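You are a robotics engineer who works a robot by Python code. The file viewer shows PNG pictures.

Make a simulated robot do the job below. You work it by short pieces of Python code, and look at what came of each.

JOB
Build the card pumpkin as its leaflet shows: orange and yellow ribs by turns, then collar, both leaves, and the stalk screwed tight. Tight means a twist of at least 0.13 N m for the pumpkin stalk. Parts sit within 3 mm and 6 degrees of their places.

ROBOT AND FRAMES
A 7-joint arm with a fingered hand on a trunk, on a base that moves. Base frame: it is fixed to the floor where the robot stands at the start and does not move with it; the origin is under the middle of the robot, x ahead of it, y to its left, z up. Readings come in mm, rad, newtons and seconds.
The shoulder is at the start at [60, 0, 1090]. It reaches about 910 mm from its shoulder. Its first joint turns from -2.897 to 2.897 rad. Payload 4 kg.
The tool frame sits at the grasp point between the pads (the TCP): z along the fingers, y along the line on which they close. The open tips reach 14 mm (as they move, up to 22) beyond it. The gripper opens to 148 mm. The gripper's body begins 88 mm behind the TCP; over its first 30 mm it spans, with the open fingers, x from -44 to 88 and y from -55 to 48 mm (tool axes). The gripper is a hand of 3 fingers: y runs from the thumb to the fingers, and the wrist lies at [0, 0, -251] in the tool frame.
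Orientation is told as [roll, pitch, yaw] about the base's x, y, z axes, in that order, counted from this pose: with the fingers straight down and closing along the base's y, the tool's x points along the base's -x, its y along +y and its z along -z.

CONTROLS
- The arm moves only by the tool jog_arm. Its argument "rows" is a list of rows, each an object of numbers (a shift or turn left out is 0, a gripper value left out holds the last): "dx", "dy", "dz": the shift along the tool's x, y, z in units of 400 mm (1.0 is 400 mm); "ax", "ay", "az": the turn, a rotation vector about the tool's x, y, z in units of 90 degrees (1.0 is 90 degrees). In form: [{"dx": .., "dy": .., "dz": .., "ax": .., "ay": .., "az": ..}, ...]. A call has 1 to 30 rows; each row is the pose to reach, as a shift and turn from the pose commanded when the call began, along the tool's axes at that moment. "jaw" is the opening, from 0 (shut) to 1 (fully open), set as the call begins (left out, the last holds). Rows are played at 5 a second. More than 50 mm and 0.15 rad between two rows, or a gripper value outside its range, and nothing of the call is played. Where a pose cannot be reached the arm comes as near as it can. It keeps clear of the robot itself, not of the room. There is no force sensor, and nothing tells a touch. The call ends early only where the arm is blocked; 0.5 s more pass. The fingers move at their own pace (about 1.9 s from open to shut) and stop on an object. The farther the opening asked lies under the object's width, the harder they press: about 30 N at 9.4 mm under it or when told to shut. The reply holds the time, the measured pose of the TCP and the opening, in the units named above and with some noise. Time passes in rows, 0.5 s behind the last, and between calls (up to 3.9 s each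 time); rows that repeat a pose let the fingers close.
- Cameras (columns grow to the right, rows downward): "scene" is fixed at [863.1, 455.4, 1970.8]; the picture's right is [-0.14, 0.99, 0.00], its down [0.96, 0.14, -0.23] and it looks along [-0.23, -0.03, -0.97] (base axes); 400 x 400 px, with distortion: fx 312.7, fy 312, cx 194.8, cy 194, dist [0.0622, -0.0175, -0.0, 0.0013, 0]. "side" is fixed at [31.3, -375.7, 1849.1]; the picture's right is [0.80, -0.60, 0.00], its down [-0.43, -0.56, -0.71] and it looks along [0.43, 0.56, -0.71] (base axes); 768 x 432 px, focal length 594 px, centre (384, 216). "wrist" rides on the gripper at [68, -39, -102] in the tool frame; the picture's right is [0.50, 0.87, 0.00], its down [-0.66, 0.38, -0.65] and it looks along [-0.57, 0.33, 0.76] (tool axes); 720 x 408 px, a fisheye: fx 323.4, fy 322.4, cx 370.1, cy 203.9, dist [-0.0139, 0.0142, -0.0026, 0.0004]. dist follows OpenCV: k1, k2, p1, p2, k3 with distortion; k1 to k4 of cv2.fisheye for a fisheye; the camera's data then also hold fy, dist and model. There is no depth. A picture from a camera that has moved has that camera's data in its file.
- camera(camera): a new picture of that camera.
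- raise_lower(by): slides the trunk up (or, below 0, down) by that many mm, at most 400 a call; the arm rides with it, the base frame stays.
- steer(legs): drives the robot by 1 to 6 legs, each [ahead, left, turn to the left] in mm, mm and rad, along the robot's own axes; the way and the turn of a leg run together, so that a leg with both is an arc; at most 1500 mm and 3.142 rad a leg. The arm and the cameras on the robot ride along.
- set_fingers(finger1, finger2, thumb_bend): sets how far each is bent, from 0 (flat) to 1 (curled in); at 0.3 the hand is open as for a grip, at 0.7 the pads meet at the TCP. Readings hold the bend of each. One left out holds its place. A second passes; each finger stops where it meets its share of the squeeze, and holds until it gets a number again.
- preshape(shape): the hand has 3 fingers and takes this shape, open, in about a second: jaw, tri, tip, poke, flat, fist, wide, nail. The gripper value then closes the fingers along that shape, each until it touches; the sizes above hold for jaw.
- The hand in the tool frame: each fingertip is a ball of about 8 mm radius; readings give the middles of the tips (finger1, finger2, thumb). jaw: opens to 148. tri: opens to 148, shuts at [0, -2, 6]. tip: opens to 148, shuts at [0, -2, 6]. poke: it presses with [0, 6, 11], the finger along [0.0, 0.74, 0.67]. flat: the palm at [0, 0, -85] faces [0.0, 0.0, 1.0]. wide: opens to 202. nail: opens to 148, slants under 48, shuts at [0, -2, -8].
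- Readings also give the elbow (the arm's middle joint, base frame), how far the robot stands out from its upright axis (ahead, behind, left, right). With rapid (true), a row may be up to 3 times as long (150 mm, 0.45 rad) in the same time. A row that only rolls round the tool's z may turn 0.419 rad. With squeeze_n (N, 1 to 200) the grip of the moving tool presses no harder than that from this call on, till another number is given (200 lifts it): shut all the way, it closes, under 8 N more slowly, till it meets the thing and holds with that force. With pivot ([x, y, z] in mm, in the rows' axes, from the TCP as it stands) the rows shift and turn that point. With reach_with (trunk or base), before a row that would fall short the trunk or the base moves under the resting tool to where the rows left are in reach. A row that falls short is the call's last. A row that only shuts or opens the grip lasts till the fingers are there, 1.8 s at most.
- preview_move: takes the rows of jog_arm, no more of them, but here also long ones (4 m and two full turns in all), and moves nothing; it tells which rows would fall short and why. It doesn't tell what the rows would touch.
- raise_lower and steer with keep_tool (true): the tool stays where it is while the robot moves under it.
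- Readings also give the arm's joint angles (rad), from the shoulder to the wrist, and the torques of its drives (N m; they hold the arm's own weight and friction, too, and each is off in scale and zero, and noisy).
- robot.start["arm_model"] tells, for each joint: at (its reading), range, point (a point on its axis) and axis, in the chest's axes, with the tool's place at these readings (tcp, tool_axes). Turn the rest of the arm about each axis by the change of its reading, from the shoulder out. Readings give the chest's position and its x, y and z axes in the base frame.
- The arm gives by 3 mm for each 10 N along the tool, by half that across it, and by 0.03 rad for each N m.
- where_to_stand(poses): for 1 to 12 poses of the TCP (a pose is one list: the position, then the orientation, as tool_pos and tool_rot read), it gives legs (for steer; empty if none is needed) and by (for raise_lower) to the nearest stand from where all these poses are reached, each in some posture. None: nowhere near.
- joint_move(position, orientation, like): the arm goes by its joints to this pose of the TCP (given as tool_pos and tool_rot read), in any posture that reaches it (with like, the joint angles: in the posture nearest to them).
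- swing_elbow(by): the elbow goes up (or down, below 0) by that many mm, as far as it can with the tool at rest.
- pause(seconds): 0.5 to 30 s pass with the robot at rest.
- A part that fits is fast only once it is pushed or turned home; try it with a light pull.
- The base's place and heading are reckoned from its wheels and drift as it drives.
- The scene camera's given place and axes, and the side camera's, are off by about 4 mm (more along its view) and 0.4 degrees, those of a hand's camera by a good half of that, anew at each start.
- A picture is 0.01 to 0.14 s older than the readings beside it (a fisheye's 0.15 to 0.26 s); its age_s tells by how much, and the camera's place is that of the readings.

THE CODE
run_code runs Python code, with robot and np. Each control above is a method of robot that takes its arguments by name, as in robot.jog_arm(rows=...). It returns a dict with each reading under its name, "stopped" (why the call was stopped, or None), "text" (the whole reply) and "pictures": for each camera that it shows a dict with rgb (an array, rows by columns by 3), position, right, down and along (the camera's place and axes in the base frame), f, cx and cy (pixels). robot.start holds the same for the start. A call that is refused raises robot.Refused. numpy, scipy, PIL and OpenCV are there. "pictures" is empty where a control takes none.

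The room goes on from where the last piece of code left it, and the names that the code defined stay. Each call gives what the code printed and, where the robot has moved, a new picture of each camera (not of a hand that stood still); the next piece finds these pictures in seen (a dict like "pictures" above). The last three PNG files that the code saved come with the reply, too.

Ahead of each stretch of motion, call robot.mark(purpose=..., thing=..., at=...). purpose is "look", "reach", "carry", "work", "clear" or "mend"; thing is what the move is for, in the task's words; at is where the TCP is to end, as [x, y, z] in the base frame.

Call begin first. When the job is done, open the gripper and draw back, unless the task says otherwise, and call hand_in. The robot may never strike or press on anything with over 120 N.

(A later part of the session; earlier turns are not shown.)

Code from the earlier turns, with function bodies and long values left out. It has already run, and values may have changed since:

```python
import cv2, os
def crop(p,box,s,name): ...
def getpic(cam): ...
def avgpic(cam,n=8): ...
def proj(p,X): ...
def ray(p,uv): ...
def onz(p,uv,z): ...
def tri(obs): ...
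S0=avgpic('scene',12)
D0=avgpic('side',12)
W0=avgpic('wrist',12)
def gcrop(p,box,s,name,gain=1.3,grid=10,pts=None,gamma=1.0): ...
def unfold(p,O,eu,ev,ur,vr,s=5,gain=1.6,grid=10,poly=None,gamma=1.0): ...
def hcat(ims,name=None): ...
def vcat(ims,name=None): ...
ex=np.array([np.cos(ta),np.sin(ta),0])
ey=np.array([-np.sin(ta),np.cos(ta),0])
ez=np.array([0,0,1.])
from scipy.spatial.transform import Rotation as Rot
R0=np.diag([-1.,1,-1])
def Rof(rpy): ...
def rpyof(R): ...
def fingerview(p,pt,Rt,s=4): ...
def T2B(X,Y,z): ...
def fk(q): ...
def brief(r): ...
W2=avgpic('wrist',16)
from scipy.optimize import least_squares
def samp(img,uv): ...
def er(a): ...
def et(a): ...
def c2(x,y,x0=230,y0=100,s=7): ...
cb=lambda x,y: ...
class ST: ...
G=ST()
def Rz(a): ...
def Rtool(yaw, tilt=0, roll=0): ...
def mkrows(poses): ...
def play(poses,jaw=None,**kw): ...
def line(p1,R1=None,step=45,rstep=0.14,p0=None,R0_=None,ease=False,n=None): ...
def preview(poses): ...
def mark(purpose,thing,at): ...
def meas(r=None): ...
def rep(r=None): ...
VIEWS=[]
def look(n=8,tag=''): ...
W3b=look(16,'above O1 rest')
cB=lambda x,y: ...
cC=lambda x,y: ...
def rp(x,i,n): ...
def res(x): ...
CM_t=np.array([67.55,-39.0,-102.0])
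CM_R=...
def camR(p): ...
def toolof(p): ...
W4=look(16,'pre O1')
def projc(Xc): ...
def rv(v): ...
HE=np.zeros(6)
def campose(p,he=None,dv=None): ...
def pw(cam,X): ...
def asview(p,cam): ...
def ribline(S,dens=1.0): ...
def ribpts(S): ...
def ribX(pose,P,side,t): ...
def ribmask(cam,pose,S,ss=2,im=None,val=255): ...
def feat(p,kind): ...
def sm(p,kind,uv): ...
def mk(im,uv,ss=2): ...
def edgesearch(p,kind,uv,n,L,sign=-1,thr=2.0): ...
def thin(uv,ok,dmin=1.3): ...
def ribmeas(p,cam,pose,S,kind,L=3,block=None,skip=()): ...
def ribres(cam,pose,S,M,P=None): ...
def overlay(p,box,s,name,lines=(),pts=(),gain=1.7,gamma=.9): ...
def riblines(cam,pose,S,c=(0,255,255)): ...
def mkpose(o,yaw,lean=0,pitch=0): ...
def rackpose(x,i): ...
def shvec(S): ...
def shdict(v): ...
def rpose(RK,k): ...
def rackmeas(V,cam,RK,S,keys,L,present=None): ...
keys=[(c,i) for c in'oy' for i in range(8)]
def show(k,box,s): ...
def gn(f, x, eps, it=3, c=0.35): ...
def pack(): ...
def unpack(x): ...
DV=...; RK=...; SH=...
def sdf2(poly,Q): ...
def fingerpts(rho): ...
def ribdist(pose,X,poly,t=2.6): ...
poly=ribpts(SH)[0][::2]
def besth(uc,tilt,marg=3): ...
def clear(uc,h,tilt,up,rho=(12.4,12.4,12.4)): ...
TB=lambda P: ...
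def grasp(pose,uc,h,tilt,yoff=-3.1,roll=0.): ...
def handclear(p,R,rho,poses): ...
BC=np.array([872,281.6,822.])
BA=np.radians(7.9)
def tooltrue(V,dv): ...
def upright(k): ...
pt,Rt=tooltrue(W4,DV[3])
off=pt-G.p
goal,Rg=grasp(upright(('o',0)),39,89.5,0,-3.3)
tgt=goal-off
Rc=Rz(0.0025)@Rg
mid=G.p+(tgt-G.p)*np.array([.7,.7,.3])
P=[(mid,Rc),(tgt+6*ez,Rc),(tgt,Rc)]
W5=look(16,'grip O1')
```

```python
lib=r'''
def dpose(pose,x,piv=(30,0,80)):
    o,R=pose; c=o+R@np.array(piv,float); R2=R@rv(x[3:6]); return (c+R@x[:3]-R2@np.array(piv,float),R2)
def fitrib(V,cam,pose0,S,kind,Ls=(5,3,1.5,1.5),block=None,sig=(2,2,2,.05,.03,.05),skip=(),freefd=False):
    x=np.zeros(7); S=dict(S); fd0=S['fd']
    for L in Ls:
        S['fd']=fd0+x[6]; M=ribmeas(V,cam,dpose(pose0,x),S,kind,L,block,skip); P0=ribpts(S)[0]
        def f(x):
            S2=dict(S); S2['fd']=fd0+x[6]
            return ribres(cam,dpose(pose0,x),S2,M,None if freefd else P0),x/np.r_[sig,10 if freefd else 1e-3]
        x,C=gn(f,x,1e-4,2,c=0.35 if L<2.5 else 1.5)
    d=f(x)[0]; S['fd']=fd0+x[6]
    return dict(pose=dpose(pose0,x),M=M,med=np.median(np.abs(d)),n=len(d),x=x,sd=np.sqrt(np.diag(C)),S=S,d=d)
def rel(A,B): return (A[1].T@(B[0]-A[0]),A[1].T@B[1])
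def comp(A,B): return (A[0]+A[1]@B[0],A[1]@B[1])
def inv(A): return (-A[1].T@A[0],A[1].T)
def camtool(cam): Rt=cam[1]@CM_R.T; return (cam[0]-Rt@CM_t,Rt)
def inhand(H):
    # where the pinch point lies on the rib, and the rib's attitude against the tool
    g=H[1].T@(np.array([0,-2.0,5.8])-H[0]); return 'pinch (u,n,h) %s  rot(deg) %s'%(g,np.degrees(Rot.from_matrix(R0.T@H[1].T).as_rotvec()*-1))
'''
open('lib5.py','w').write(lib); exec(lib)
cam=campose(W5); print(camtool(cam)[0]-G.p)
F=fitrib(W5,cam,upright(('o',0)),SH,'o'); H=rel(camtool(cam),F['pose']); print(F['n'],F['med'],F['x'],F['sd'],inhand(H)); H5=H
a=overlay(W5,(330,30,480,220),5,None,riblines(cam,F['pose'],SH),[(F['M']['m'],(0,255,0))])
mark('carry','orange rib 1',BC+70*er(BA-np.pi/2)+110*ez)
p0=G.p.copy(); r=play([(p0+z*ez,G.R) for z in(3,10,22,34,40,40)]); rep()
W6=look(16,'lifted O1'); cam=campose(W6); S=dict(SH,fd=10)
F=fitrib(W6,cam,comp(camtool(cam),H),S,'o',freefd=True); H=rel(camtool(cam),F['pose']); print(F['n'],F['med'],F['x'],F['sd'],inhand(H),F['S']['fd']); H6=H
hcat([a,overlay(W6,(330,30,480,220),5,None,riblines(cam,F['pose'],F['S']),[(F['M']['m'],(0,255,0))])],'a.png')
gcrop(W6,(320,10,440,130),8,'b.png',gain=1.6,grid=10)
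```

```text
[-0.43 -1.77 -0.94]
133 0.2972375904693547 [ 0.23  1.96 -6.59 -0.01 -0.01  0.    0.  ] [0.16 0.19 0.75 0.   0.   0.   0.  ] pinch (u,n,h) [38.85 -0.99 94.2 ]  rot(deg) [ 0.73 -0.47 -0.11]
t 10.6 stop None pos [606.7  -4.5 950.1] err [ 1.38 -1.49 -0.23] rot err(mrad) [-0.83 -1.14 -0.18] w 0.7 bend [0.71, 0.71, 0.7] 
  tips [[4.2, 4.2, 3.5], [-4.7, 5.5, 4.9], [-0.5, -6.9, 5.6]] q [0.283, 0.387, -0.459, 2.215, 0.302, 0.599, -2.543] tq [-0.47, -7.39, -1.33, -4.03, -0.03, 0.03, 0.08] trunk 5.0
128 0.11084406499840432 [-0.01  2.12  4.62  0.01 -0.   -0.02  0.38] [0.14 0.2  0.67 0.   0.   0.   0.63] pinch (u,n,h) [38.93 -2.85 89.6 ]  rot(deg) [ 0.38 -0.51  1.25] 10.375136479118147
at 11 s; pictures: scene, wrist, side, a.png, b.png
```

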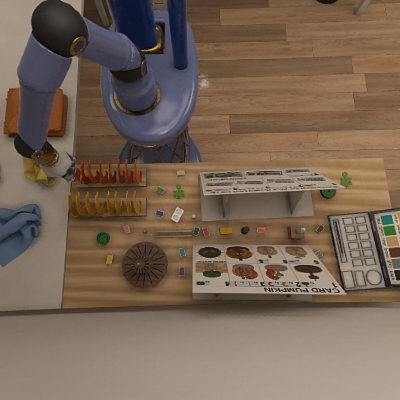

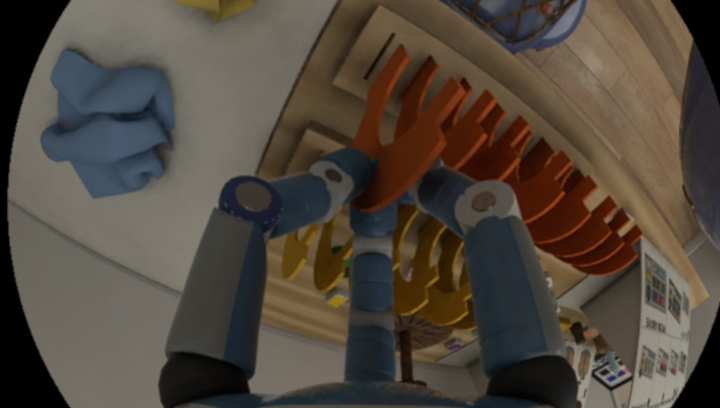

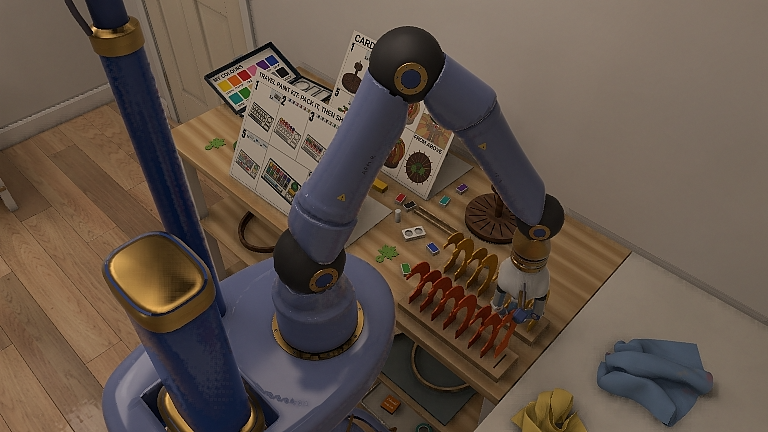

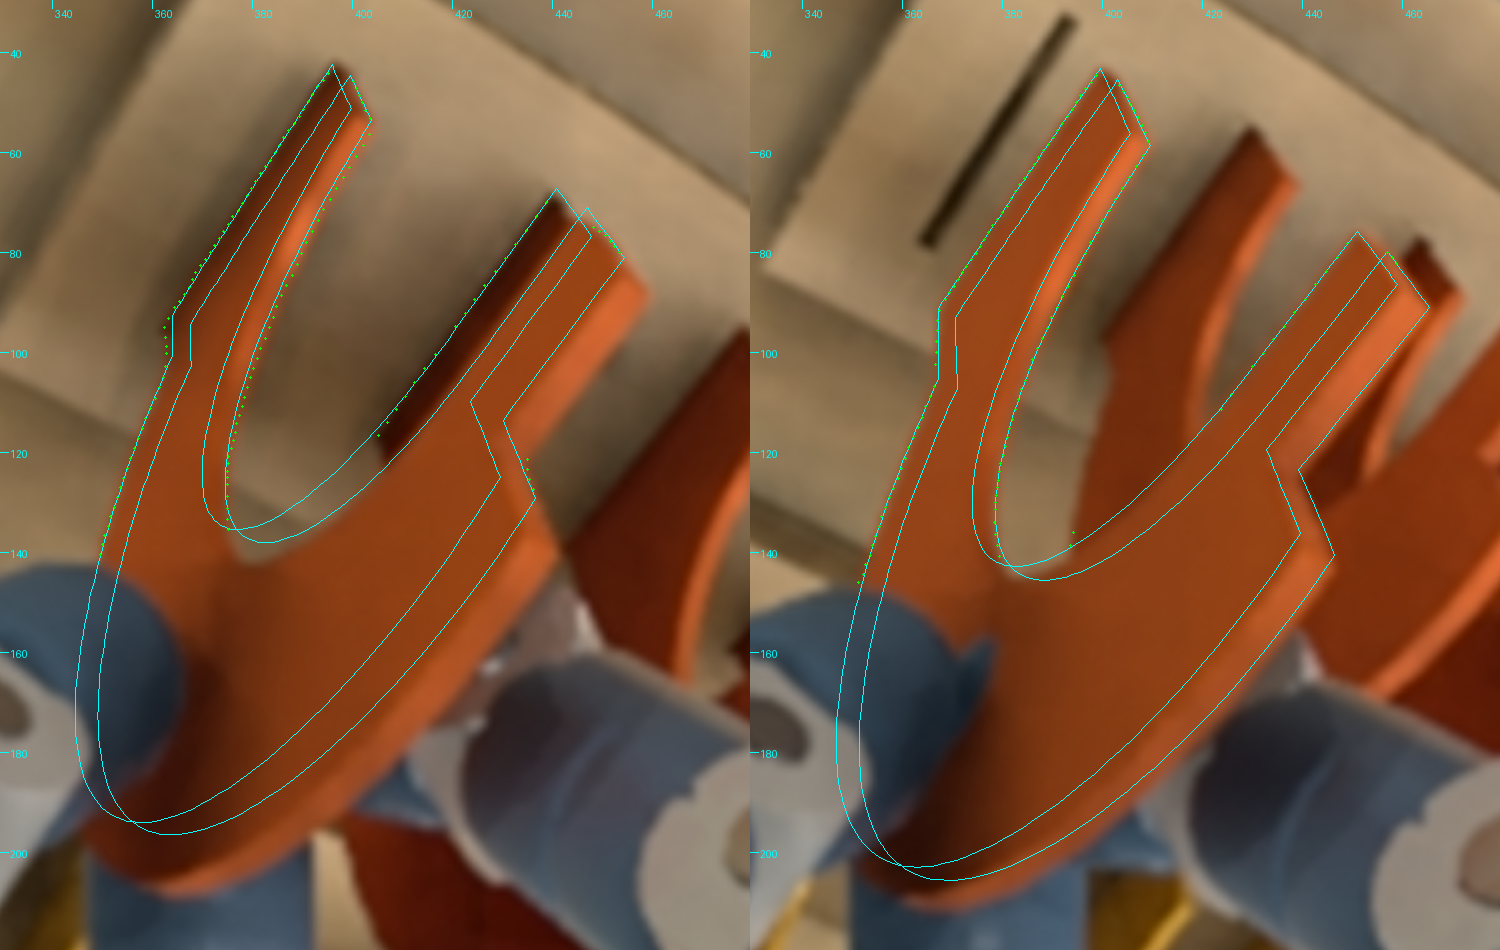

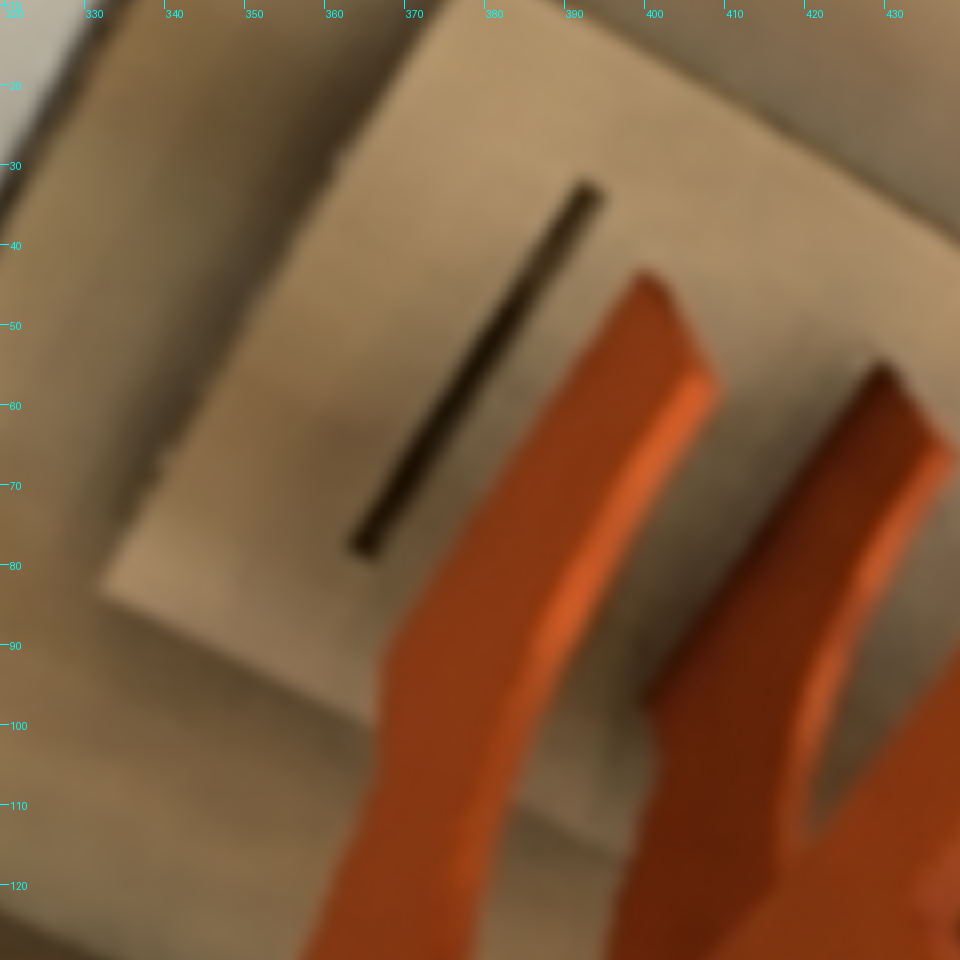

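```python
lib=r'''
def fingermask(cam,tips,which=(2,),grow=2.0,ss=2,im=None):
    T=camtool(cam); rho=[np.hypot(*t[:2]) for t in tips]; FP=fingerpts(rho)
    if im is None: im=np.zeros((408*ss,720*ss),np.uint8)
    for w in which:
        Q,rad=FP[w]; Q=np.vstack([Q,(Q[1:]+Q[:-1])/2]); rad=np.r_[rad,rad[1:]]; X=T[0]+Q@T[1].T
        uv=pw(cam,X); d=np.linalg.norm(X-cam[0],axis=1)
        for q,r_,dd in zip(uv,rad,d): cv2.circle(im,tuple(np.round((q+.5)*ss-.5).astype(int).tolist()),int(ss*(335*(r_+.8)/dd+grow)),255,-1)
    return im
def ribmeas(p,cam,pose,S,kind,L=3,block=None,skip=(),fing=True):
    P,T,N,E=ribpts(S); o,R=pose; C=R.T@(cam[0]-o); near=np.sign(C[1])
    nu=np.c_[T[:,1],-T[:,0]]; vis=((C[[0,2]]-P)*nu).sum(1)>0; side=np.where(vis,-near,near)
    uv=pw(cam,ribX(pose,P,side,S['t'])); tg=pw(cam,ribX(pose,P+.2*T,side,S['t']))-uv; tg/=np.linalg.norm(tg,axis=1,keepdims=True)+1e-12
    n=np.c_[tg[:,1],-tg[:,0]]; w=pw(cam,ribX(pose,P+.2*nu,side,S['t']))-uv; n*=np.sign((n*w).sum(1))[:,None]
    M=ribmask(cam,pose,S)
    ok=(E>0)&~np.isin(N,skip)&(mk(M,uv+1.2*n)==0)&(mk(M,uv+3*n)==0)
    for sg in(-1,1): ok&=mk(M,uv-1.0*n+sg*1.3*tg)>0
    if block is not None: ok&=(mk(block,uv+3*n)==0)&(mk(block,uv)==0)&(mk(block,uv-1.5*n)==0)
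    ok=thin(uv,ok); d,g,b,fin,fout=edgesearch(p,kind,uv,n,L,-1,2.0); m=uv+d[:,None]*n
    ok&=g&(fout<0.45*fin+2)&(fin>8)
    if fing:
        for k in(-2,0,2,3.5): ok&=sm(p,'f',m+k*n)<.5
    return dict(i=np.nonzero(ok)[0],side=side[ok],m=m[ok],n=n[ok],d=d[ok],name=N[ok])
def fitrib(V,cam,pose0,S,kind,Ls=(5,3,1.5,1.5),block=None,sig=(2,2,2,.05,.03,.05),skip=(),fing=False,x0=None):
    x=np.zeros(6) if x0 is None else np.array(x0,float); P0=ribpts(S)[0]
    for L in Ls:
        M=ribmeas(V,cam,dpose(pose0,x),S,kind,L,block,skip,fing)
        f=lambda x:(ribres(cam,dpose(pose0,x),S,M,P0),x/np.array(sig))
        x,C=gn(f,x,1e-4,2,c=0.35 if L<2.5 else 1.5)
    d=f(x)[0]
    return dict(pose=dpose(pose0,x),M=M,med=np.median(np.abs(d)),n=len(d),x=x,sd=np.sqrt(np.diag(C)),S=S,d=d)
'''
open('lib6.py','w').write(lib); exec(lib)
SH['fd']=0.; FD=10.3
VS=[W0,W2,W3b,W4,W5,W6]; DV=np.vstack([DV[:4],np.zeros((2,6))]); sgv=np.array([[5,5,1,.002,.002,.005]]+[[.9,.9,.9,.002,.002,.002]]*5)
Hn=rel((goal,Rg),upright(('o',0))); HX=np.zeros((2,6)); H0=[Hn,H6]
k2=[k for k in keys if k!=('o',0)]
S00=shvec(SH)
for L in(4,3,2,1.5):
    MM=[];MH=[]
    for k,V in enumerate(VS):
        cam=campose(V,dv=DV[k]); m=rackmeas(V,cam,RK,SH,keys if k<4 else k2,L)
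        if k>=4:
            S=dict(SH,fd=0 if k==4 else FD); po=comp(camtool(cam),dpose(H0[k-4],HX[k-4])); own=ribmask(cam,po,S)
            for kk,M in m.items():
                g=(mk(own,M['m']+4*M['n'])==0)&(mk(own,M['m']-3*M['n'])==0); m[kk]={a:b[g] for a,b in M.items()}
            B=fingermask(cam,V['r']['fingertips'])
            for i in range(1,8): ribmask(cam,rpose(RK,('o',i)),SH,im=B)
            B=np.where(cv2.resize(feat(V,'f'),None,fx=2,fy=2)>.5,fingermask(cam,V['r']['fingertips']),B).astype(np.uint8)
            MH.append(ribmeas(V,cam,po,S,'o',L,B,fing=False))
        MM.append(m)
    def f(x):
        S,K,D=unpack(x[:-13]); hx=x[-13:-1].reshape(2,6); P=ribpts(S)[0]; o=[]; ps={k:rpose(K,k) for k in keys}
        for k,V in enumerate(VS):
            cam=campose(V,dv=D[k])
            for kk in MM[k]:
                if len(MM[k][kk]['i']): o.append(ribres(cam,ps[kk],S,MM[k][kk],P))
            if k>=4: o.append(ribres(cam,comp(camtool(cam),dpose(H0[k-4],hx[k-4])),dict(S,fd=0 if k==4 else x[-1]),MH[k-4]))
        sj=np.array([.3,.15,.03,.002])
        p5=comp(camtool(campose(W5,dv=D[4])),dpose(H0[0],hx[0])); u=upright(('o',0)); e=rel(u,p5)
        return np.concatenate(o),np.r_[(x[:22]-S00)/np.r_[1,2,2,2,.01,[3]*17],(K['o']['j']/sj).ravel(),(K['y']['j']/sj).ravel(),(D/sgv).ravel(),np.diff(S['ro'],3)/1.5,np.diff(S['ri'],3)/3,(hx/[3,3,3,.05,.05,.05]).ravel(),(x[-1]-10)/3,e[0]/[.5,.4,.3]]
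    x,C=gn(f,np.r_[pack(),HX.ravel(),FD],1e-4,2,c=.35 if L<3 else 1); SH,RK,DV=unpack(x[:-13]); HX=x[-13:-1].reshape(2,6); FD=x[-1]; d=f(x)[0]; print(len(d),np.median(np.abs(d)))
print(SH,FD,RK['z']); print(DV*[1,1,1,1e3,1e3,1e3])
ims=[]
for k in(4,5):
    V=VS[k];cam=campose(V,dv=DV[k]); Hk=dpose(H0[k-4],HX[k-4]); print(inhand(Hk)); S=dict(SH,fd=0 if k==4 else FD)
    d=ribres(cam,comp(camtool(cam),Hk),S,MH[k-4]); print({n:(int((MH[k-4]['name']==n).sum()),round(d[MH[k-4]['name']==n].mean(),2),round(d[MH[k-4]['name']==n].std(),2)) for n in set(MH[k-4]['name'].tolist())})
    ims.append(overlay(V,(330,30,480,220),5,None,riblines(cam,comp(camtool(cam),Hk),S),[(MH[k-4]['m'],(0,255,0))]))
hcat(ims,'a.png'); H6=Hk
```

```text
5884 0.18145655735061775
6047 0.1793588920052774
6027 0.16659317534660473
5994 0.166336806110703
{'t': np.float64(2.563056927010656), 'ut': np.float64(-13.747187511135852), 'htt': np.float64(105.4817361600773), 'fw': np.float64(40.05749542002439), 'fd': np.float64(-0.0006205891398097457), 'ro': array([61.5 , 61.41, 60.94, 60.57, 60.42, 60.43, 59.92, 58.74, 57.56, 55.58]), 'ri': array([36.53, 35.46, 34.71, 33.61, 33.16, 33.38, 33.63])} 11.271709137750623 815.6602614337958
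[[-6.32  0.84 -0.77 -1.29 -1.96  0.52]
 [ 0.28  0.24 -0.14 -0.57 -0.53 -1.09]
 [-0.15  0.95 -1.09  0.59  0.02  0.8 ]
 [ 0.53 -0.72  1.74 -1.11 -0.67  0.65]
 [-0.31  0.81 -0.37 -1.2  -3.04 -0.59]
 [-0.19 -0.07 -1.64 -4.64 -1.3   0.59]]
pinch (u,n,h) [39.05 -0.77 87.33]  rot(deg) [ 1.49 -0.   -0.18]
{'step': (7, np.float64(-0.23), np.float64(0.09)), 'fbot': (34, np.float64(-0.09), np.float64(0.19)), 'in': (57, np.float64(-0.2), np.float64(0.18)), 'tip': (8, np.float64(0.18), np.float64(0.05)), 'out': (43, np.float64(-0.14), np.float64(0.33)), 'fin': (7, np.float64(-0.06), np.float64(0.11)), 'ttop': (10, np.float64(0.02), np.float64(0.08)), 'fout': (6, np.float64(-0.22), np.float64(0.11))}
pinch (u,n,h) [40.45 -1.3  83.9 ]  rot(deg) [-0.1  -0.96  0.66]
{'fbot': (34, np.float64(0.0), np.float64(0.14)), 'tbot': (10, np.float64(-0.02), np.float64(0.13)), 'out': (48, np.float64(-0.05), np.float64(0.23)), 'in': (49, np.float64(-0.12), np.float64(0.25)), 'fin': (9, np.float64(0.11), np.float64(0.15)), 'fout': (6, np.float64(0.09), np.float64(0.11))}
at 11 s; pictures: a.png
```

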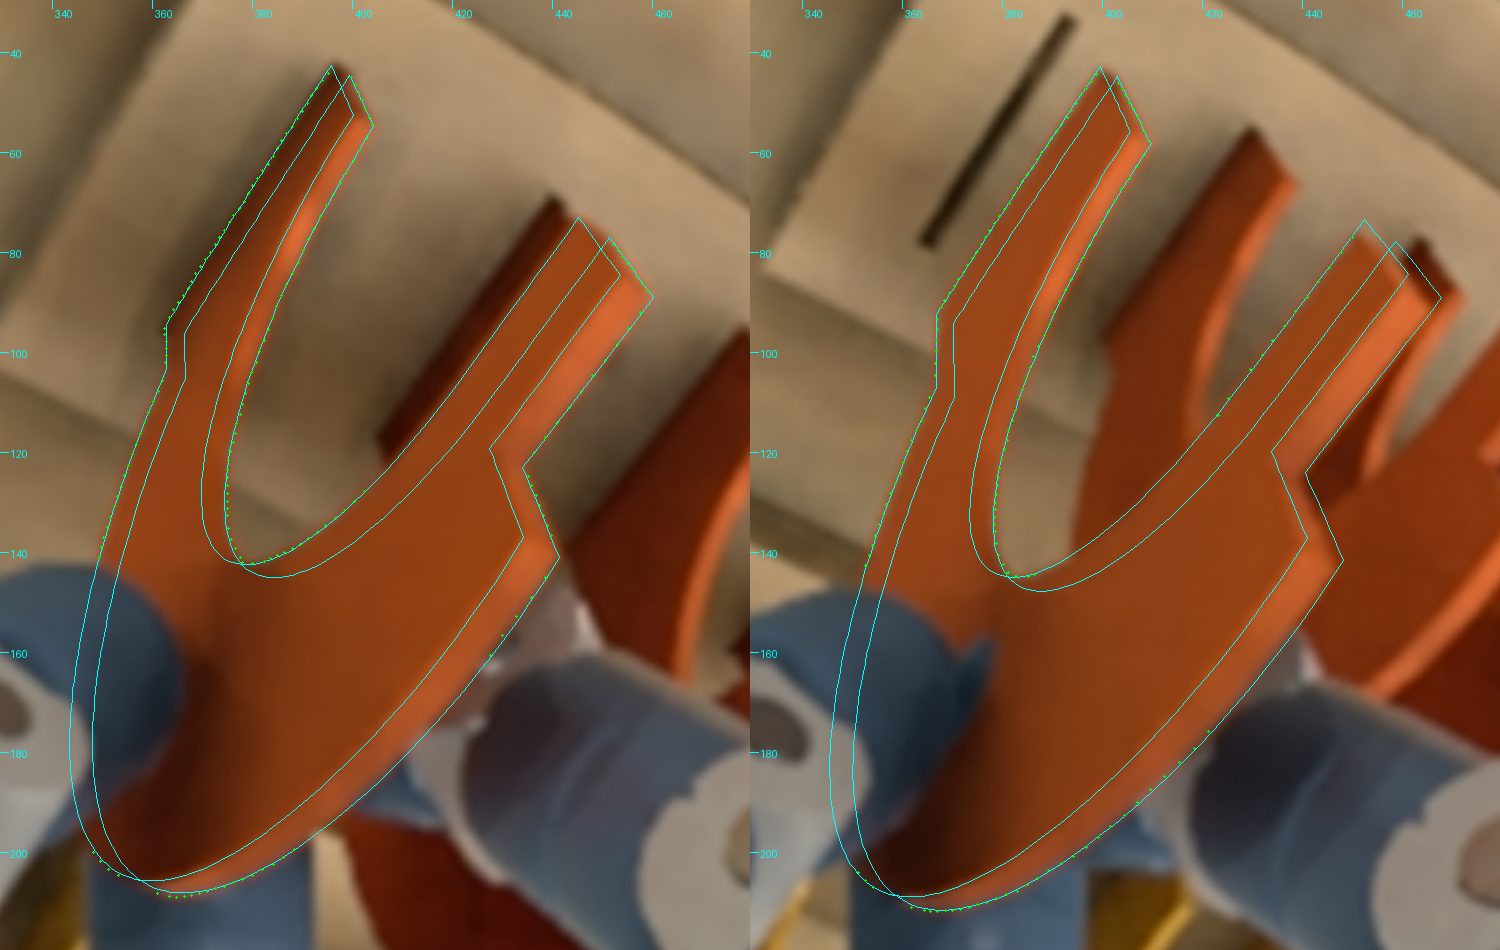

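```python
lib=r'''
def path(way,step=45,rstep=0.14,hold=1,first=0.35,last=0.25):
    # way: list of (position, R, corner radius); the turn of each leg runs with the leg (each under 180 degrees)
    W=[(G.p,G.R,0)]+[(np.array(w[0],float),w[1],w[2] if len(w)>2 else 0) for w in way]
    n=len(W)-1; Ls=[max(np.linalg.norm(W[i+1][0]-W[i][0]),1e-6) for i in range(n)]
    vs=[Rot.from_matrix(W[i][1].T@W[i+1][1]).as_rotvec() for i in range(n)]
    def at(i,t): return W[i][0]+(W[i+1][0]-W[i][0])*t, W[i][1]@rv(vs[i]*t)
    a=[0]+[min(W[i][2]/Ls[i],.5 if i<n-1 else .9) for i in range(1,n)]; b=[min(W[i+1][2]/Ls[i],.5 if i>0 else .9) for i in range(n-1)]+[0]
    D=[]
    for i in range(n):
        for t in np.linspace(a[i],1-b[i],60): D.append(at(i,t))
        if i<n-1 and(b[i]>0 or a[i+1]>0):
            for t in np.linspace(0,1,40)[1:-1]:
                p,R=at(i,1-b[i]*(1-t)); q,Q=at(i+1,a[i+1]*t)
                D.append((p+(q-p)*t,R@rv(Rot.from_matrix(R.T@Q).as_rotvec()*t)))
    Pp=np.array([d[0] for d in D]); RR=Rot.from_matrix(np.array([d[1] for d in D]))
    c=np.r_[0,np.cumsum(np.maximum(np.linalg.norm(np.diff(Pp,axis=0),axis=1)/step,(RR[:-1].inv()*RR[1:]).magnitude()/rstep)+1e-9)]
    for N in range(1,200):
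        k=np.arange(N); v=np.minimum(1,np.minimum(first+.35*k,last+.3*(N-1-k)))
        if v.sum()>=c[-1]: break
    s=np.cumsum(v)*c[-1]/v.sum(); out=[]
    for x in s:
        j=min(np.searchsorted(c,x),len(c)-1); j=max(j,1); t=(x-c[j-1])/(c[j]-c[j-1])
        out.append((Pp[j-1]+(Pp[j]-Pp[j-1])*t,D[j-1][1]@rv(Rot.from_matrix(D[j-1][1].T@D[j][1]).as_rotvec()*t)))
    out[-1]=(W[-1][0],W[-1][1])
    return out+out[-1:]*hold
def withz(p,z): return np.array([p[0],p[1],z])
'''
open('lib7.py','w').write(lib); exec(lib)
a=BA-np.pi/2
seat=mkpose(BC+30.8*er(a),a)
Hc=rel((goal,Rg),upright(('o',0))); Hc=(Hc[0]+np.array([0,1.5,-3]),Hc[1])
pT,RT=comp((seat[0]+(FD+14)*ez,seat[1]),inv(Hc)); print(pT)
P=path([(withz(G.p,1060),G.R,70),(withz(pT,1060),RT,70),(pT,RT)]); print(len(P)); print(TB(np.array([p for p,R in P])))
mark('carry','orange rib 1',pT-24*ez)
r=play(P); rep()
W7=look(16,'hover 1')
gcrop(W7,(250,0,600,260),3.5,'a.png',gain=2,grid=20,gamma=.9)
```

```text
[883.17 212.83 939.82]
19
[[ 598.06  -93.49  965.12]
 [ 598.15  -93.45  994.71]
 [ 607.92  -87.98 1034.91]
 [ 632.82  -74.03 1055.76]
 [ 658.22  -59.82 1059.99]
 [ 683.61  -45.6  1060.  ]
 [ 709.01  -31.38 1060.  ]
 [ 734.4   -17.17 1060.  ]
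 [ 759.8    -2.95 1060.  ]
 [ 785.19   11.27 1060.  ]
 [ 810.59   25.48 1060.  ]
 [ 835.99   39.7  1060.  ]
 [ 861.38   53.92 1058.33]
 [ 886.78   68.13 1045.62]
 [ 903.67   77.59 1009.48]
 [ 905.06   78.37  973.64]
 [ 905.06   78.37  950.39]
 [ 905.06   78.37  939.82]
 [ 905.06   78.37  939.82]]
t 14.5 stop None pos [883.2 213.3 939.3] err [ 0.03  0.47 -0.52] rot err(mrad) [-4.95 -0.69 -0.4 ] w 0.7 bend [0.71, 0.71, 0.7] 
  tips [[4.1, 4.8, 4.2], [-4.7, 5.5, 4.9], [-0.5, -6.9, 5.6]] q [-0.223, 0.993, -0.586, 1.199, 0.541, 1.1, -0.377] tq [-0.4, -13.57, -2.77, -4.8, 0.13, -0.1, -0.01] trunk 5.0
at 15 s; pictures: scene, wrist, side, a.png
```

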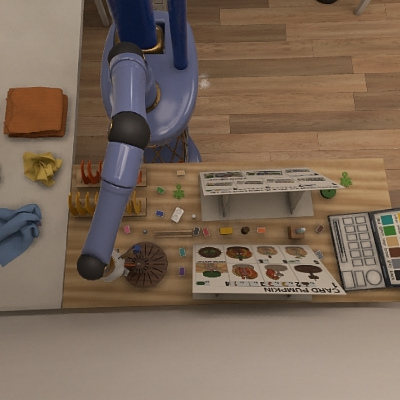

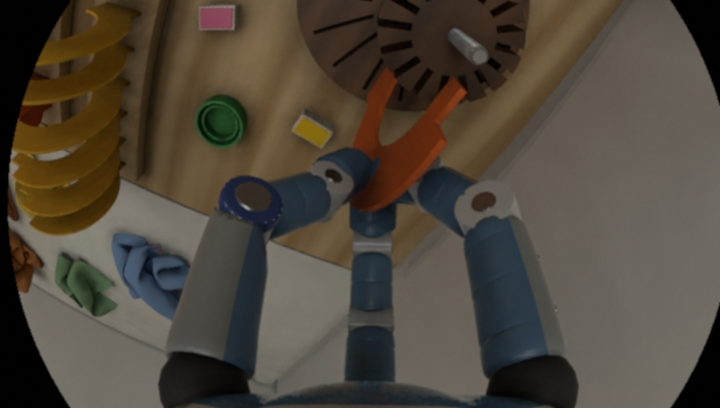

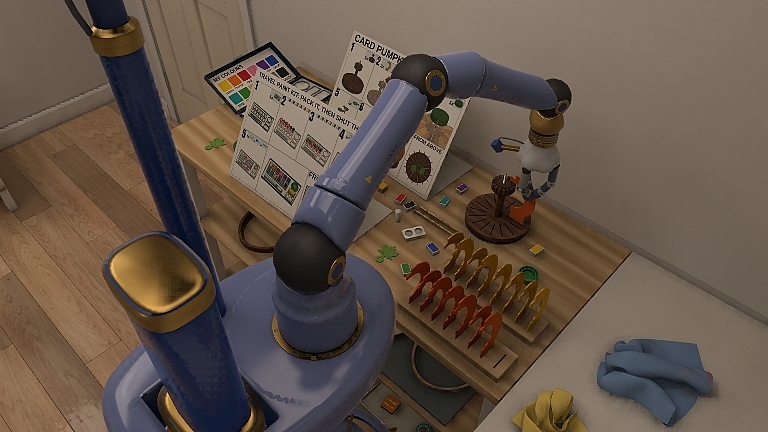

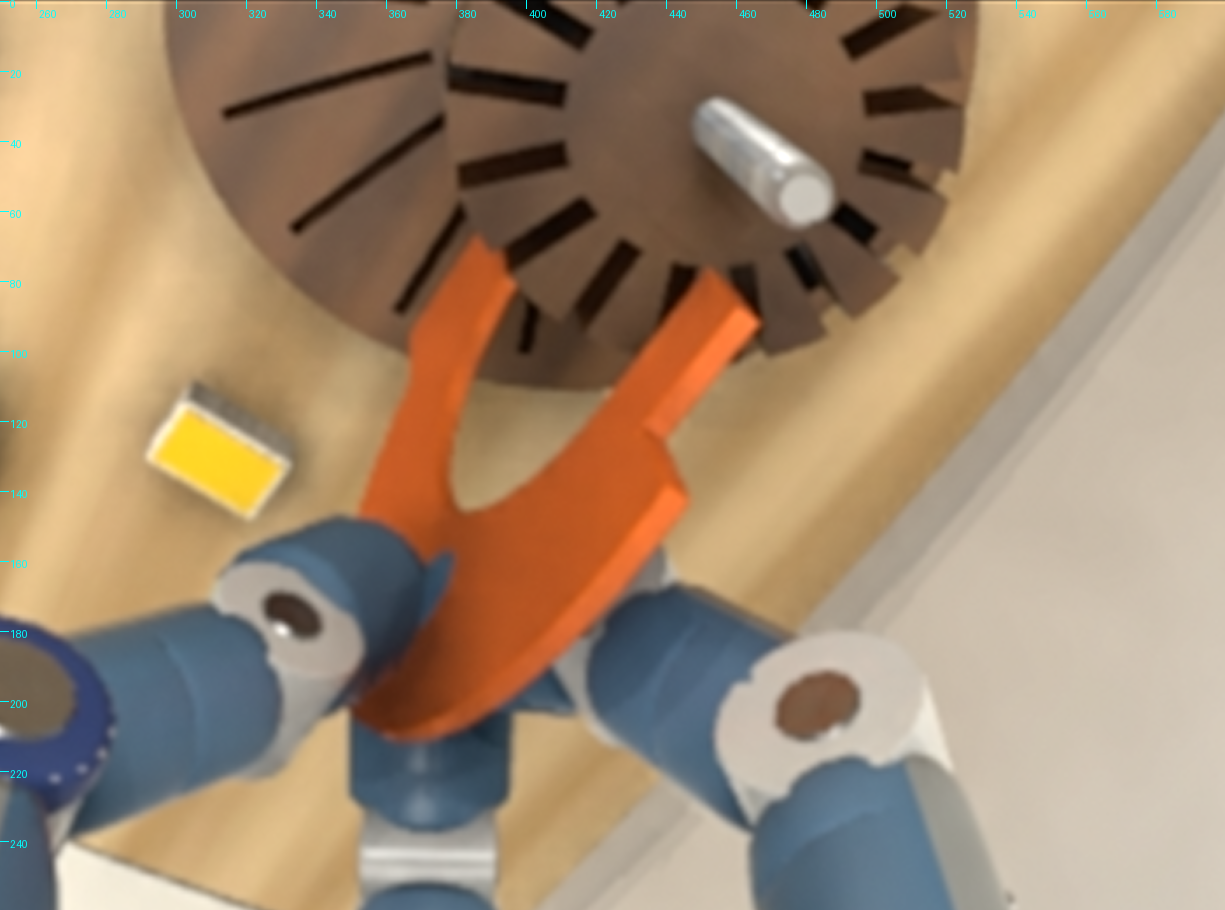

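```python
lib=r'''
BS=dict(Rd=79.5,ri=30.3,ro=71.5,w=2.9,H=105.,Rh=26.,hi=16.5,hw=2.9,ph=27.,pr=2.5)
BK=list(BS)
def basepts(B):
    X=[];N=[];K=[];I=[]
    def add(x,n,k,i): X.append(x);N.append(np.broadcast_to(n,x.shape));K.extend([k]*len(x));I.extend([i]*len(x))
    for i in range(16):
        a=i*np.pi/8; e=er(a); t=et(a)
        r=np.linspace(B['ri']+2,B['ro']-2,18)[:,None]
        for s in(1,-1): add(r*e+s*B['w']/2*t,s*t,'slot',i)
        add((B['ro']*e)[None],e,'slotend',i); add((B['ri']*e)[None],-e,'slotend',i)
        r=np.linspace(B['hi']+1,B['Rh']-1.5,12)[:,None]
        for s in(1,-1): add(r*e+s*B['hw']/2*t+B['H']*ez,s*t,'notch',i)
        add(B['hi']*e+np.array([[-.5],[0],[.5]])*t+B['H']*ez,-e,'notchend',i)
        q=a+np.linspace(.11,np.pi/8-.11,6); E=np.c_[np.cos(q),np.sin(q),0*q]; add(B['Rh']*E+B['H']*ez,E,'hubrim',i)
        q=a+np.linspace(0,np.pi/8,11)[:-1]; E=np.c_[np.cos(q),np.sin(q),0*q]; add(B['Rd']*E,E,'rim',i)
    return np.vstack(X),np.vstack(N),np.array(K),np.array(I)
def bpose(b): return (np.array(b[:3],float),Rz(b[3]))
def cylmask(cam,c,r,z0,z1,im,ss=2):
    q=np.linspace(0,2*np.pi,40); E=np.c_[np.cos(q),np.sin(q),0*q]*r
    uv=np.vstack([pw(cam,c+E+z*ez) for z in np.linspace(z0,z1,3)]); cv2.fillConvexPoly(im,cv2.convexHull(np.round(((uv+.5)*ss-.5)*16).astype(np.int32)),255,shift=4); return im
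def basemeas(V,cam,b,B,L,block=None):
    X,N,K,I=basepts(B); o,R=bpose(b); X=o+X@R.T; N=N@R.T
    uv=pw(cam,X); Tn=np.c_[-N[:,1],N[:,0],0*N[:,0]]; tg=pw(cam,X+.2*Tn)-uv; tg/=np.linalg.norm(tg,axis=1,keepdims=True)
    n=np.c_[tg[:,1],-tg[:,0]]; n*=np.sign((n*(pw(cam,X+.2*N)-uv)).sum(1))[:,None]
    z=np.zeros((816,1440),np.uint8) if block is None else block.copy()
    cylmask(cam,o,B['pr'],B['H'],B['H']+B['ph'],z); z2=z.copy(); cylmask(cam,o,B['Rh'],B['H']-13,B['H'],z2); cylmask(cam,o,7.5,0,B['H']-13,z2)
    top=np.isin(K,['notch','notchend','hubrim']); ok=(uv[:,1]>3)&(uv[:,1]<404)&(uv[:,0]>40)&(uv[:,0]<690)
    for k in(-3,0,3):
        for j in(-2,2): q=uv+k*n+j*tg; ok&=np.where(top,mk(z,q),mk(z2,q))==0
    ok=thin(uv,ok,1.0); rim=np.isin(K,['rim','hubrim'])
    d,g,bb,fin,fout=edgesearch(V,'l',uv,n,L,1,1.5)
    # a rim seen against its own side is darker outside; seen against the table it is brighter
    d2,g2,b2,_,_=edgesearch(V,'l',uv,n,L,-1,1.5); facing=((cam[0]-X)*N).sum(1)>0
    use=rim&facing; d=np.where(use,d2,d); g=np.where(use,g2,g); bb=np.where(use,b2,bb)
    ok&=g&~((K=='hubrim')&(bb<6))&~((K=='rim')&facing); m=uv+d[:,None]*n
    return dict(i=np.nonzero(ok)[0],m=m[ok],n=n[ok],d=d[ok],name=K[ok],slot=I[ok])
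def baseres(cam,b,X,M):
    o,R=bpose(b); return ((pw(cam,o+X[M['i']]@R.T)-M['m'])*M['n']).sum(1)
def baselines(cam,b,B,c=(255,0,255)):
    o,R=bpose(b); L=[]
    for i in range(16):
        e=er(i*np.pi/8);t=et(i*np.pi/8)
        L.append(np.array([B['ri']*e+B['w']/2*t,B['ro']*e+B['w']/2*t,B['ro']*e-B['w']/2*t,B['ri']*e-B['w']/2*t,B['ri']*e+B['w']/2*t]))
        L.append(np.array([B['Rh']*e+B['hw']/2*t,B['hi']*e+B['hw']/2*t,B['hi']*e-B['hw']/2*t,B['Rh']*e-B['hw']/2*t])+B['H']*ez)
    q=np.linspace(0,2*np.pi,80); E=np.c_[np.cos(q),np.sin(q),0*q]
    L+=[B['Rd']*E,B['Rh']*E+B['H']*ez,B['pr']*E+B['H']*ez,B['pr']*E+(B['H']+B['ph'])*ez]
    return [(pw(cam,o+x@R.T),c) for x in L]
def stats(d,M): return {n:(int((M['name']==n).sum()),float(round(np.median(d[M['name']==n]),2)),float(round(d[M['name']==n].std(),2))) for n in sorted(set(M['name'].tolist()))}
'''
open('lib8.py','w').write(lib); exec(lib)
SF=dict(SH,fd=FD)
cam=campose(W7); bb=np.array([872,281.6,822,BA])
c3=lambda x,y:c2(x,y,250,0,3.5)
pts={('pt',0):c3(803,198),('so',12):c3(398,312),('so',11):c3(293,231),('so',10):c3(224,114),('so',13):c3(525,352),('si',10):c3(431,56),('hi',12):c3(630,245),('hi',11):c3(590,206),('hi',10):c3(567,153),('hi',9):c3(566,95),('hi',8):c3(589,39),('hi',15):c3(797,250),('hi',0):c3(838,212),('hi',1):c3(862,160),('hi',2):c3(865,103),('hi',3):c3(846,48)}
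def P3(k,i,b,B):
    e=er(b[3]+i*np.pi/8); c=np.array(b[:3])
    return c+{'pt':(B['H']+B['ph'])*ez,'so':B['ro']*e,'si':B['ri']*e,'hi':B['hi']*e+B['H']*ez}[k]
def res(x):
    B=dict(BS,H=x[4],hi=x[5],ph=x[6]); return np.r_[np.concatenate([pw(cam,P3(k,i,x[:4],B))-np.array(uv) for (k,i),uv in pts.items()]),(x[4]-105.5)/3]
s=least_squares(res,[*bb,105,16.5,27]); print(s.x,np.degrees(s.x[3]),s.fun.std()); bb=s.x[:4]; BS.update(H=s.x[4],hi=s.x[5],ph=s.x[6])
F=fitrib(W7,cam,comp(camtool(cam),H6),SF,'o',block=cylmask(cam,bb[:3],BS['Rh'],BS['H']-13,BS['H'],fingermask(cam,W7['r']['fingertips']))*0+fingermask(cam,W7['r']['fingertips']),skip=('fin',))
print(F['n'],F['med'],F['x'],inhand(rel(camtool(cam),F['pose'])))
overlay(W7,(290,0,540,220),5,'a.png',baselines(cam,bb,BS)+riblines(cam,F['pose'],SF),[(F['M']['m'],(0,255,0))],gain=2.2)
```

```text
[872.84 278.01 819.35   0.13 104.57  16.48  29.46] 7.661314819876941 0.3120691356704492
177 0.1626944822063206 [ 1.19  0.64 -1.46  0.   -0.   -0.01] pinch (u,n,h) [39.29 -1.85 85.33]  rot(deg) [-0.36 -1.2   1.11]
at 15 s; pictures: a.png
```

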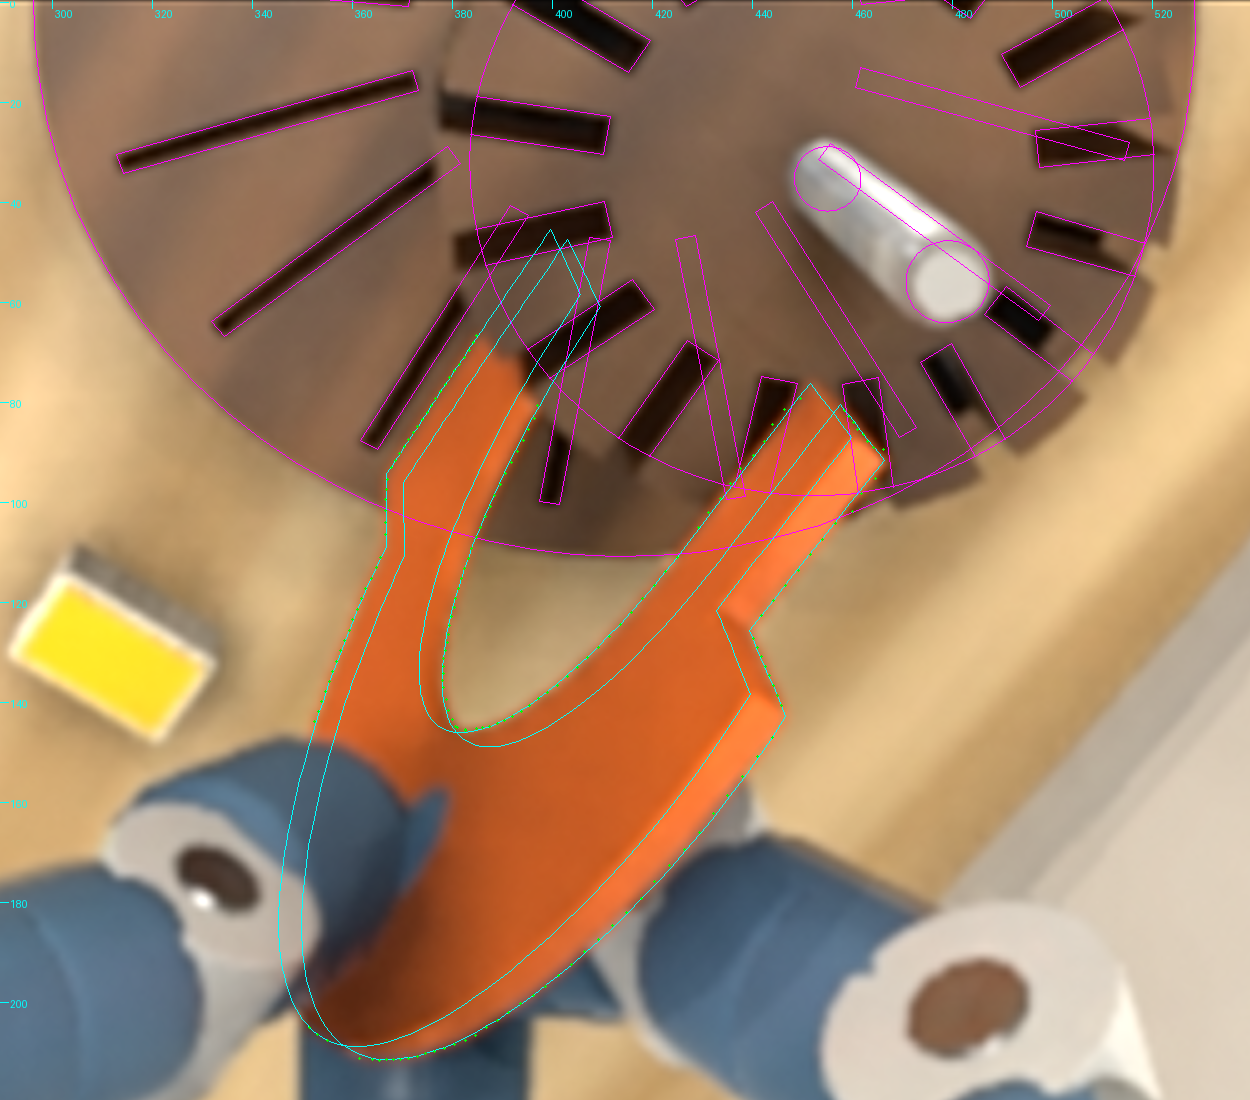

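```python
BS['Rh']=28.0
def dvprior(V):
    # camera pose, tool reading and command are three noisy tellings of one pose
    pt,Rt=toolof(V); d=np.zeros(6)
    if 'r' in V: d[:3]=((np.array(V['r']['tool_pos'])-pt)+0.8*(V['cmd'][0]-pt))/2.8
    return d
for V in VIEWS: 
    pt,Rt=toolof(V); print(V['tag'],'cam-cmd',pt-V['cmd'][0],'read-cmd',np.array(V['r']['tool_pos'])-V['cmd'][0],'rot cam-read (tool axes)',1e3*Rot.from_matrix(Rof(V['r']['tool_rot']).T@Rt).as_rotvec(),'cam-cmd',1e3*Rot.from_matrix(V['cmd'][1].T@Rt).as_rotvec())
VS=[W0,W2,W3b,W4,W5,W6,W7]; DV=np.vstack([DV[:6],np.zeros((1,6))]); DV[6,:3]=[0,2,0]; bb[:3]+=[0,2,0]
DP=np.array([dvprior(V) for V in VS]); sgv=np.array([[5,5,1,.0015,.0015,.005]]+[[.8,.8,.8,.0012,.0012,.0012]]+[[.5,.5,.5,.0012,.0012,.0012]]*5)
Hin={4:dpose(H0[0],HX[0]),5:H6,6:rel(camtool(campose(W7)),F['pose'])}
def blockall(V,cam,ribs):
    B=(cv2.resize(feat(V,'f'),None,fx=2,fy=2)>.5).astype(np.uint8)*255
    for po,S in ribs: ribmask(cam,po,S,im=B)
    return B
B00=np.array([BS[k] for k in BK])
for L in(4,3,2,1.5):
    MM=[];MB=[]
    for k,V in enumerate(VS):
        cam=campose(V,dv=DV[k]); kk=keys if k<4 else k2; m=rackmeas(V,cam,RK,SH,kk,L); ribs=[(rpose(RK,q),SH) for q in kk]
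        if k>=4:
            po=comp(camtool(cam),Hin[k]); own=ribmask(cam,po,SF); ribs.append((po,SF))
            for q,M in m.items():
                g=(mk(own,M['m']+4*M['n'])==0)&(mk(own,M['m']-3*M['n'])==0); m[q]={a:b[g] for a,b in M.items()}
        MM.append(m); MB.append(basemeas(V,cam,bb,BS,min(L,2.5) if k!=6 else L,blockall(V,cam,ribs)) if k in(1,6) else None)
    n0=len(pack())
    def f(x):
        S,K,D=unpack(x[:n0]); he=x[n0:n0+6]; b=x[n0+6:n0+10]; B=dict(zip(BK,x[n0+10:])); X=basepts(B)[0]
        P=ribpts(S)[0]; o=[]; ps={k:rpose(K,k) for k in keys}
        for k,V in enumerate(VS):
            cam=campose(V,he,D[k])
            for kk in MM[k]:
                if len(MM[k][kk]['i']): o.append(ribres(cam,ps[kk],S,MM[k][kk],P))
            if MB[k] is not None: o.append(baseres(cam,b,X,MB[k]))
        sj=np.array([.3,.15,.03,.002])
        return np.concatenate(o),np.r_[(x[:22]-S00)/np.r_[1,2,2,2,.01,[3]*17],(K['o']['j']/sj).ravel(),(K['y']['j']/sj).ravel(),((D-DP)/sgv).ravel(),np.diff(S['ro'],3)/1.5,np.diff(S['ri'],3)/3,he/[1.5,1.5,2,.003,.003,.003],(x[n0+10:]-B00)/3]
    x,C=gn(f,np.r_[pack(),HE,bb,[BS[k] for k in BK]],1e-4,2,c=.35 if L<3 else 1); SH,RK,DV=unpack(x[:n0]); HE=x[n0:n0+6]; bb=x[n0+6:n0+10]; BS=dict(zip(BK,x[n0+10:])); d=f(x)[0]; print(len(d),np.median(np.abs(d)))
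sd=np.sqrt(np.diag(C)); print('HE',HE*[1,1,1,1e3,1e3,1e3],sd[n0:n0+6]*[1,1,1,1e3,1e3,1e3]); print('base',bb,np.degrees(bb[3]),sd[n0+6:n0+10]); print({k:round(float(v),2) for k,v in BS.items()})
print(SH,RK['z']); print((DV-DP)*[1,1,1,1e3,1e3,1e3])
for k in(1,6): print(stats(baseres(campose(VS[k],dv=DV[k]),bb,basepts(BS)[0],MB[k]),MB[k]))
cam=campose(W7,dv=DV[6]); overlay(W7,(290,0,540,130),5,'a.png',baselines(cam,bb,BS),[(MB[6]['m'],(0,255,0))],gain=2.2)
cam=campose(W2,dv=DV[1]); overlay(W2,(250,120,360,245),7,'b.png',baselines(cam,bb,BS),[(MB[1]['m'],(0,255,0))],gain=2.2)
```

```text
above O1 cam-cmd [-0.06 -2.53  0.37] read-cmd [-0.41 -0.55  0.9 ] rot cam-read (tool axes) [2.28 2.33 0.73] cam-cmd [-0.72  2.33  2.83]
above O1 rest cam-cmd [-0.06 -2.53  0.37] read-cmd [-0.41 -0.55  0.9 ] rot cam-read (tool axes) [2.28 2.33 0.73] cam-cmd [-0.72  2.33  2.83]
pre O1 cam-cmd [-0.85 -0.72 -0.97] read-cmd [ 0.51 -0.94 -0.09] rot cam-read (tool axes) [2.12 2.69 1.09] cam-cmd [0.12 2.69 3.19]
grip O1 cam-cmd [-0.43 -1.77 -0.94] read-cmd [ 0.38 -0.19  0.17] rot cam-read (tool axes) [ 0.28  3.43 -0.1 ] cam-cmd [1.28 2.43 0.08]
lifted O1 cam-cmd [-1.11 -0.79 -0.42] read-cmd [ 1.38 -1.49 -0.23] rot cam-read (tool axes) [-1.25  0.95  1.77] cam-cmd [-0.25 -0.05  1.95]
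hover 1 cam-cmd [0.12 1.44 0.18] read-cmd [ 0.03  0.47 -0.52] rot cam-read (tool axes) [-0.48  0.88  3.67] cam-cmd [-0.49 -4.12  4.06]
7214 0.1882951978866365
7197 0.18664223305365252
7164 0.16316160400413743
7135 0.16273516601323618
HE [ 0.05 -1.55 -2.43  1.1  -2.1  -2.86] [0.65 1.18 1.39 0.67 1.49 1.7 ]
base [869.84 279.44 822.95   0.14] 7.737340240673015 [0.78 0.46 1.79 0.  ]
{'Rd': 79.15, 'ri': 29.98, 'ro': 71.28, 'w': 3.87, 'H': 105.25, 'Rh': 27.55, 'hi': 15.94, 'hw': 2.82, 'ph': 29.46, 'pr': 2.5}
{'t': np.float64(2.557105543609627), 'ut': np.float64(-13.764069320117107), 'htt': np.float64(105.57243669867474), 'fw': np.float64(40.08042503571302), 'fd': np.float64(-4.409997086616918e-05), 'ro': array([61.68, 61.51, 61.06, 60.66, 60.46, 60.39, 59.9 , 58.81, 57.7 , 55.74]), 'ri': array([36.53, 35.47, 34.81, 33.81, 33.44, 33.52, 33.73])} 816.6378325836133
[[-5.18  1.27 -0.54  0.11 -1.12 -0.31]
 [ 0.78  0.59 -0.65  0.56  0.89  0.96]
 [ 0.37 -0.05 -0.68  1.76  0.71 -0.16]
 [ 0.24 -0.57  1.55  0.51  0.12 -0.41]
 [-0.08 -0.02 -0.47  0.02 -1.15 -1.24]
 [-0.81  0.23 -1.34 -3.09  0.05 -0.04]
 [ 0.02  0.16  1.32 -0.15  0.48  1.03]]
{'hubrim': (13, 0.07, 0.33), 'notch': (130, -0.22, 0.18), 'notchend': (14, -0.11, 0.32), 'rim': (67, -0.03, 0.2), 'slot': (502, -0.09, 0.14), 'slotend': (28, -0.02, 0.35)}
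{'hubrim': (26, 0.0, 0.15), 'notch': (182, 0.04, 0.18), 'notchend': (33, 0.0, 0.11), 'rim': (41, 0.01, 0.18), 'slot': (95, 0.93, 0.39), 'slotend': (5, -0.01, 0.2)}
at 15 s; pictures: a.png, b.png
```

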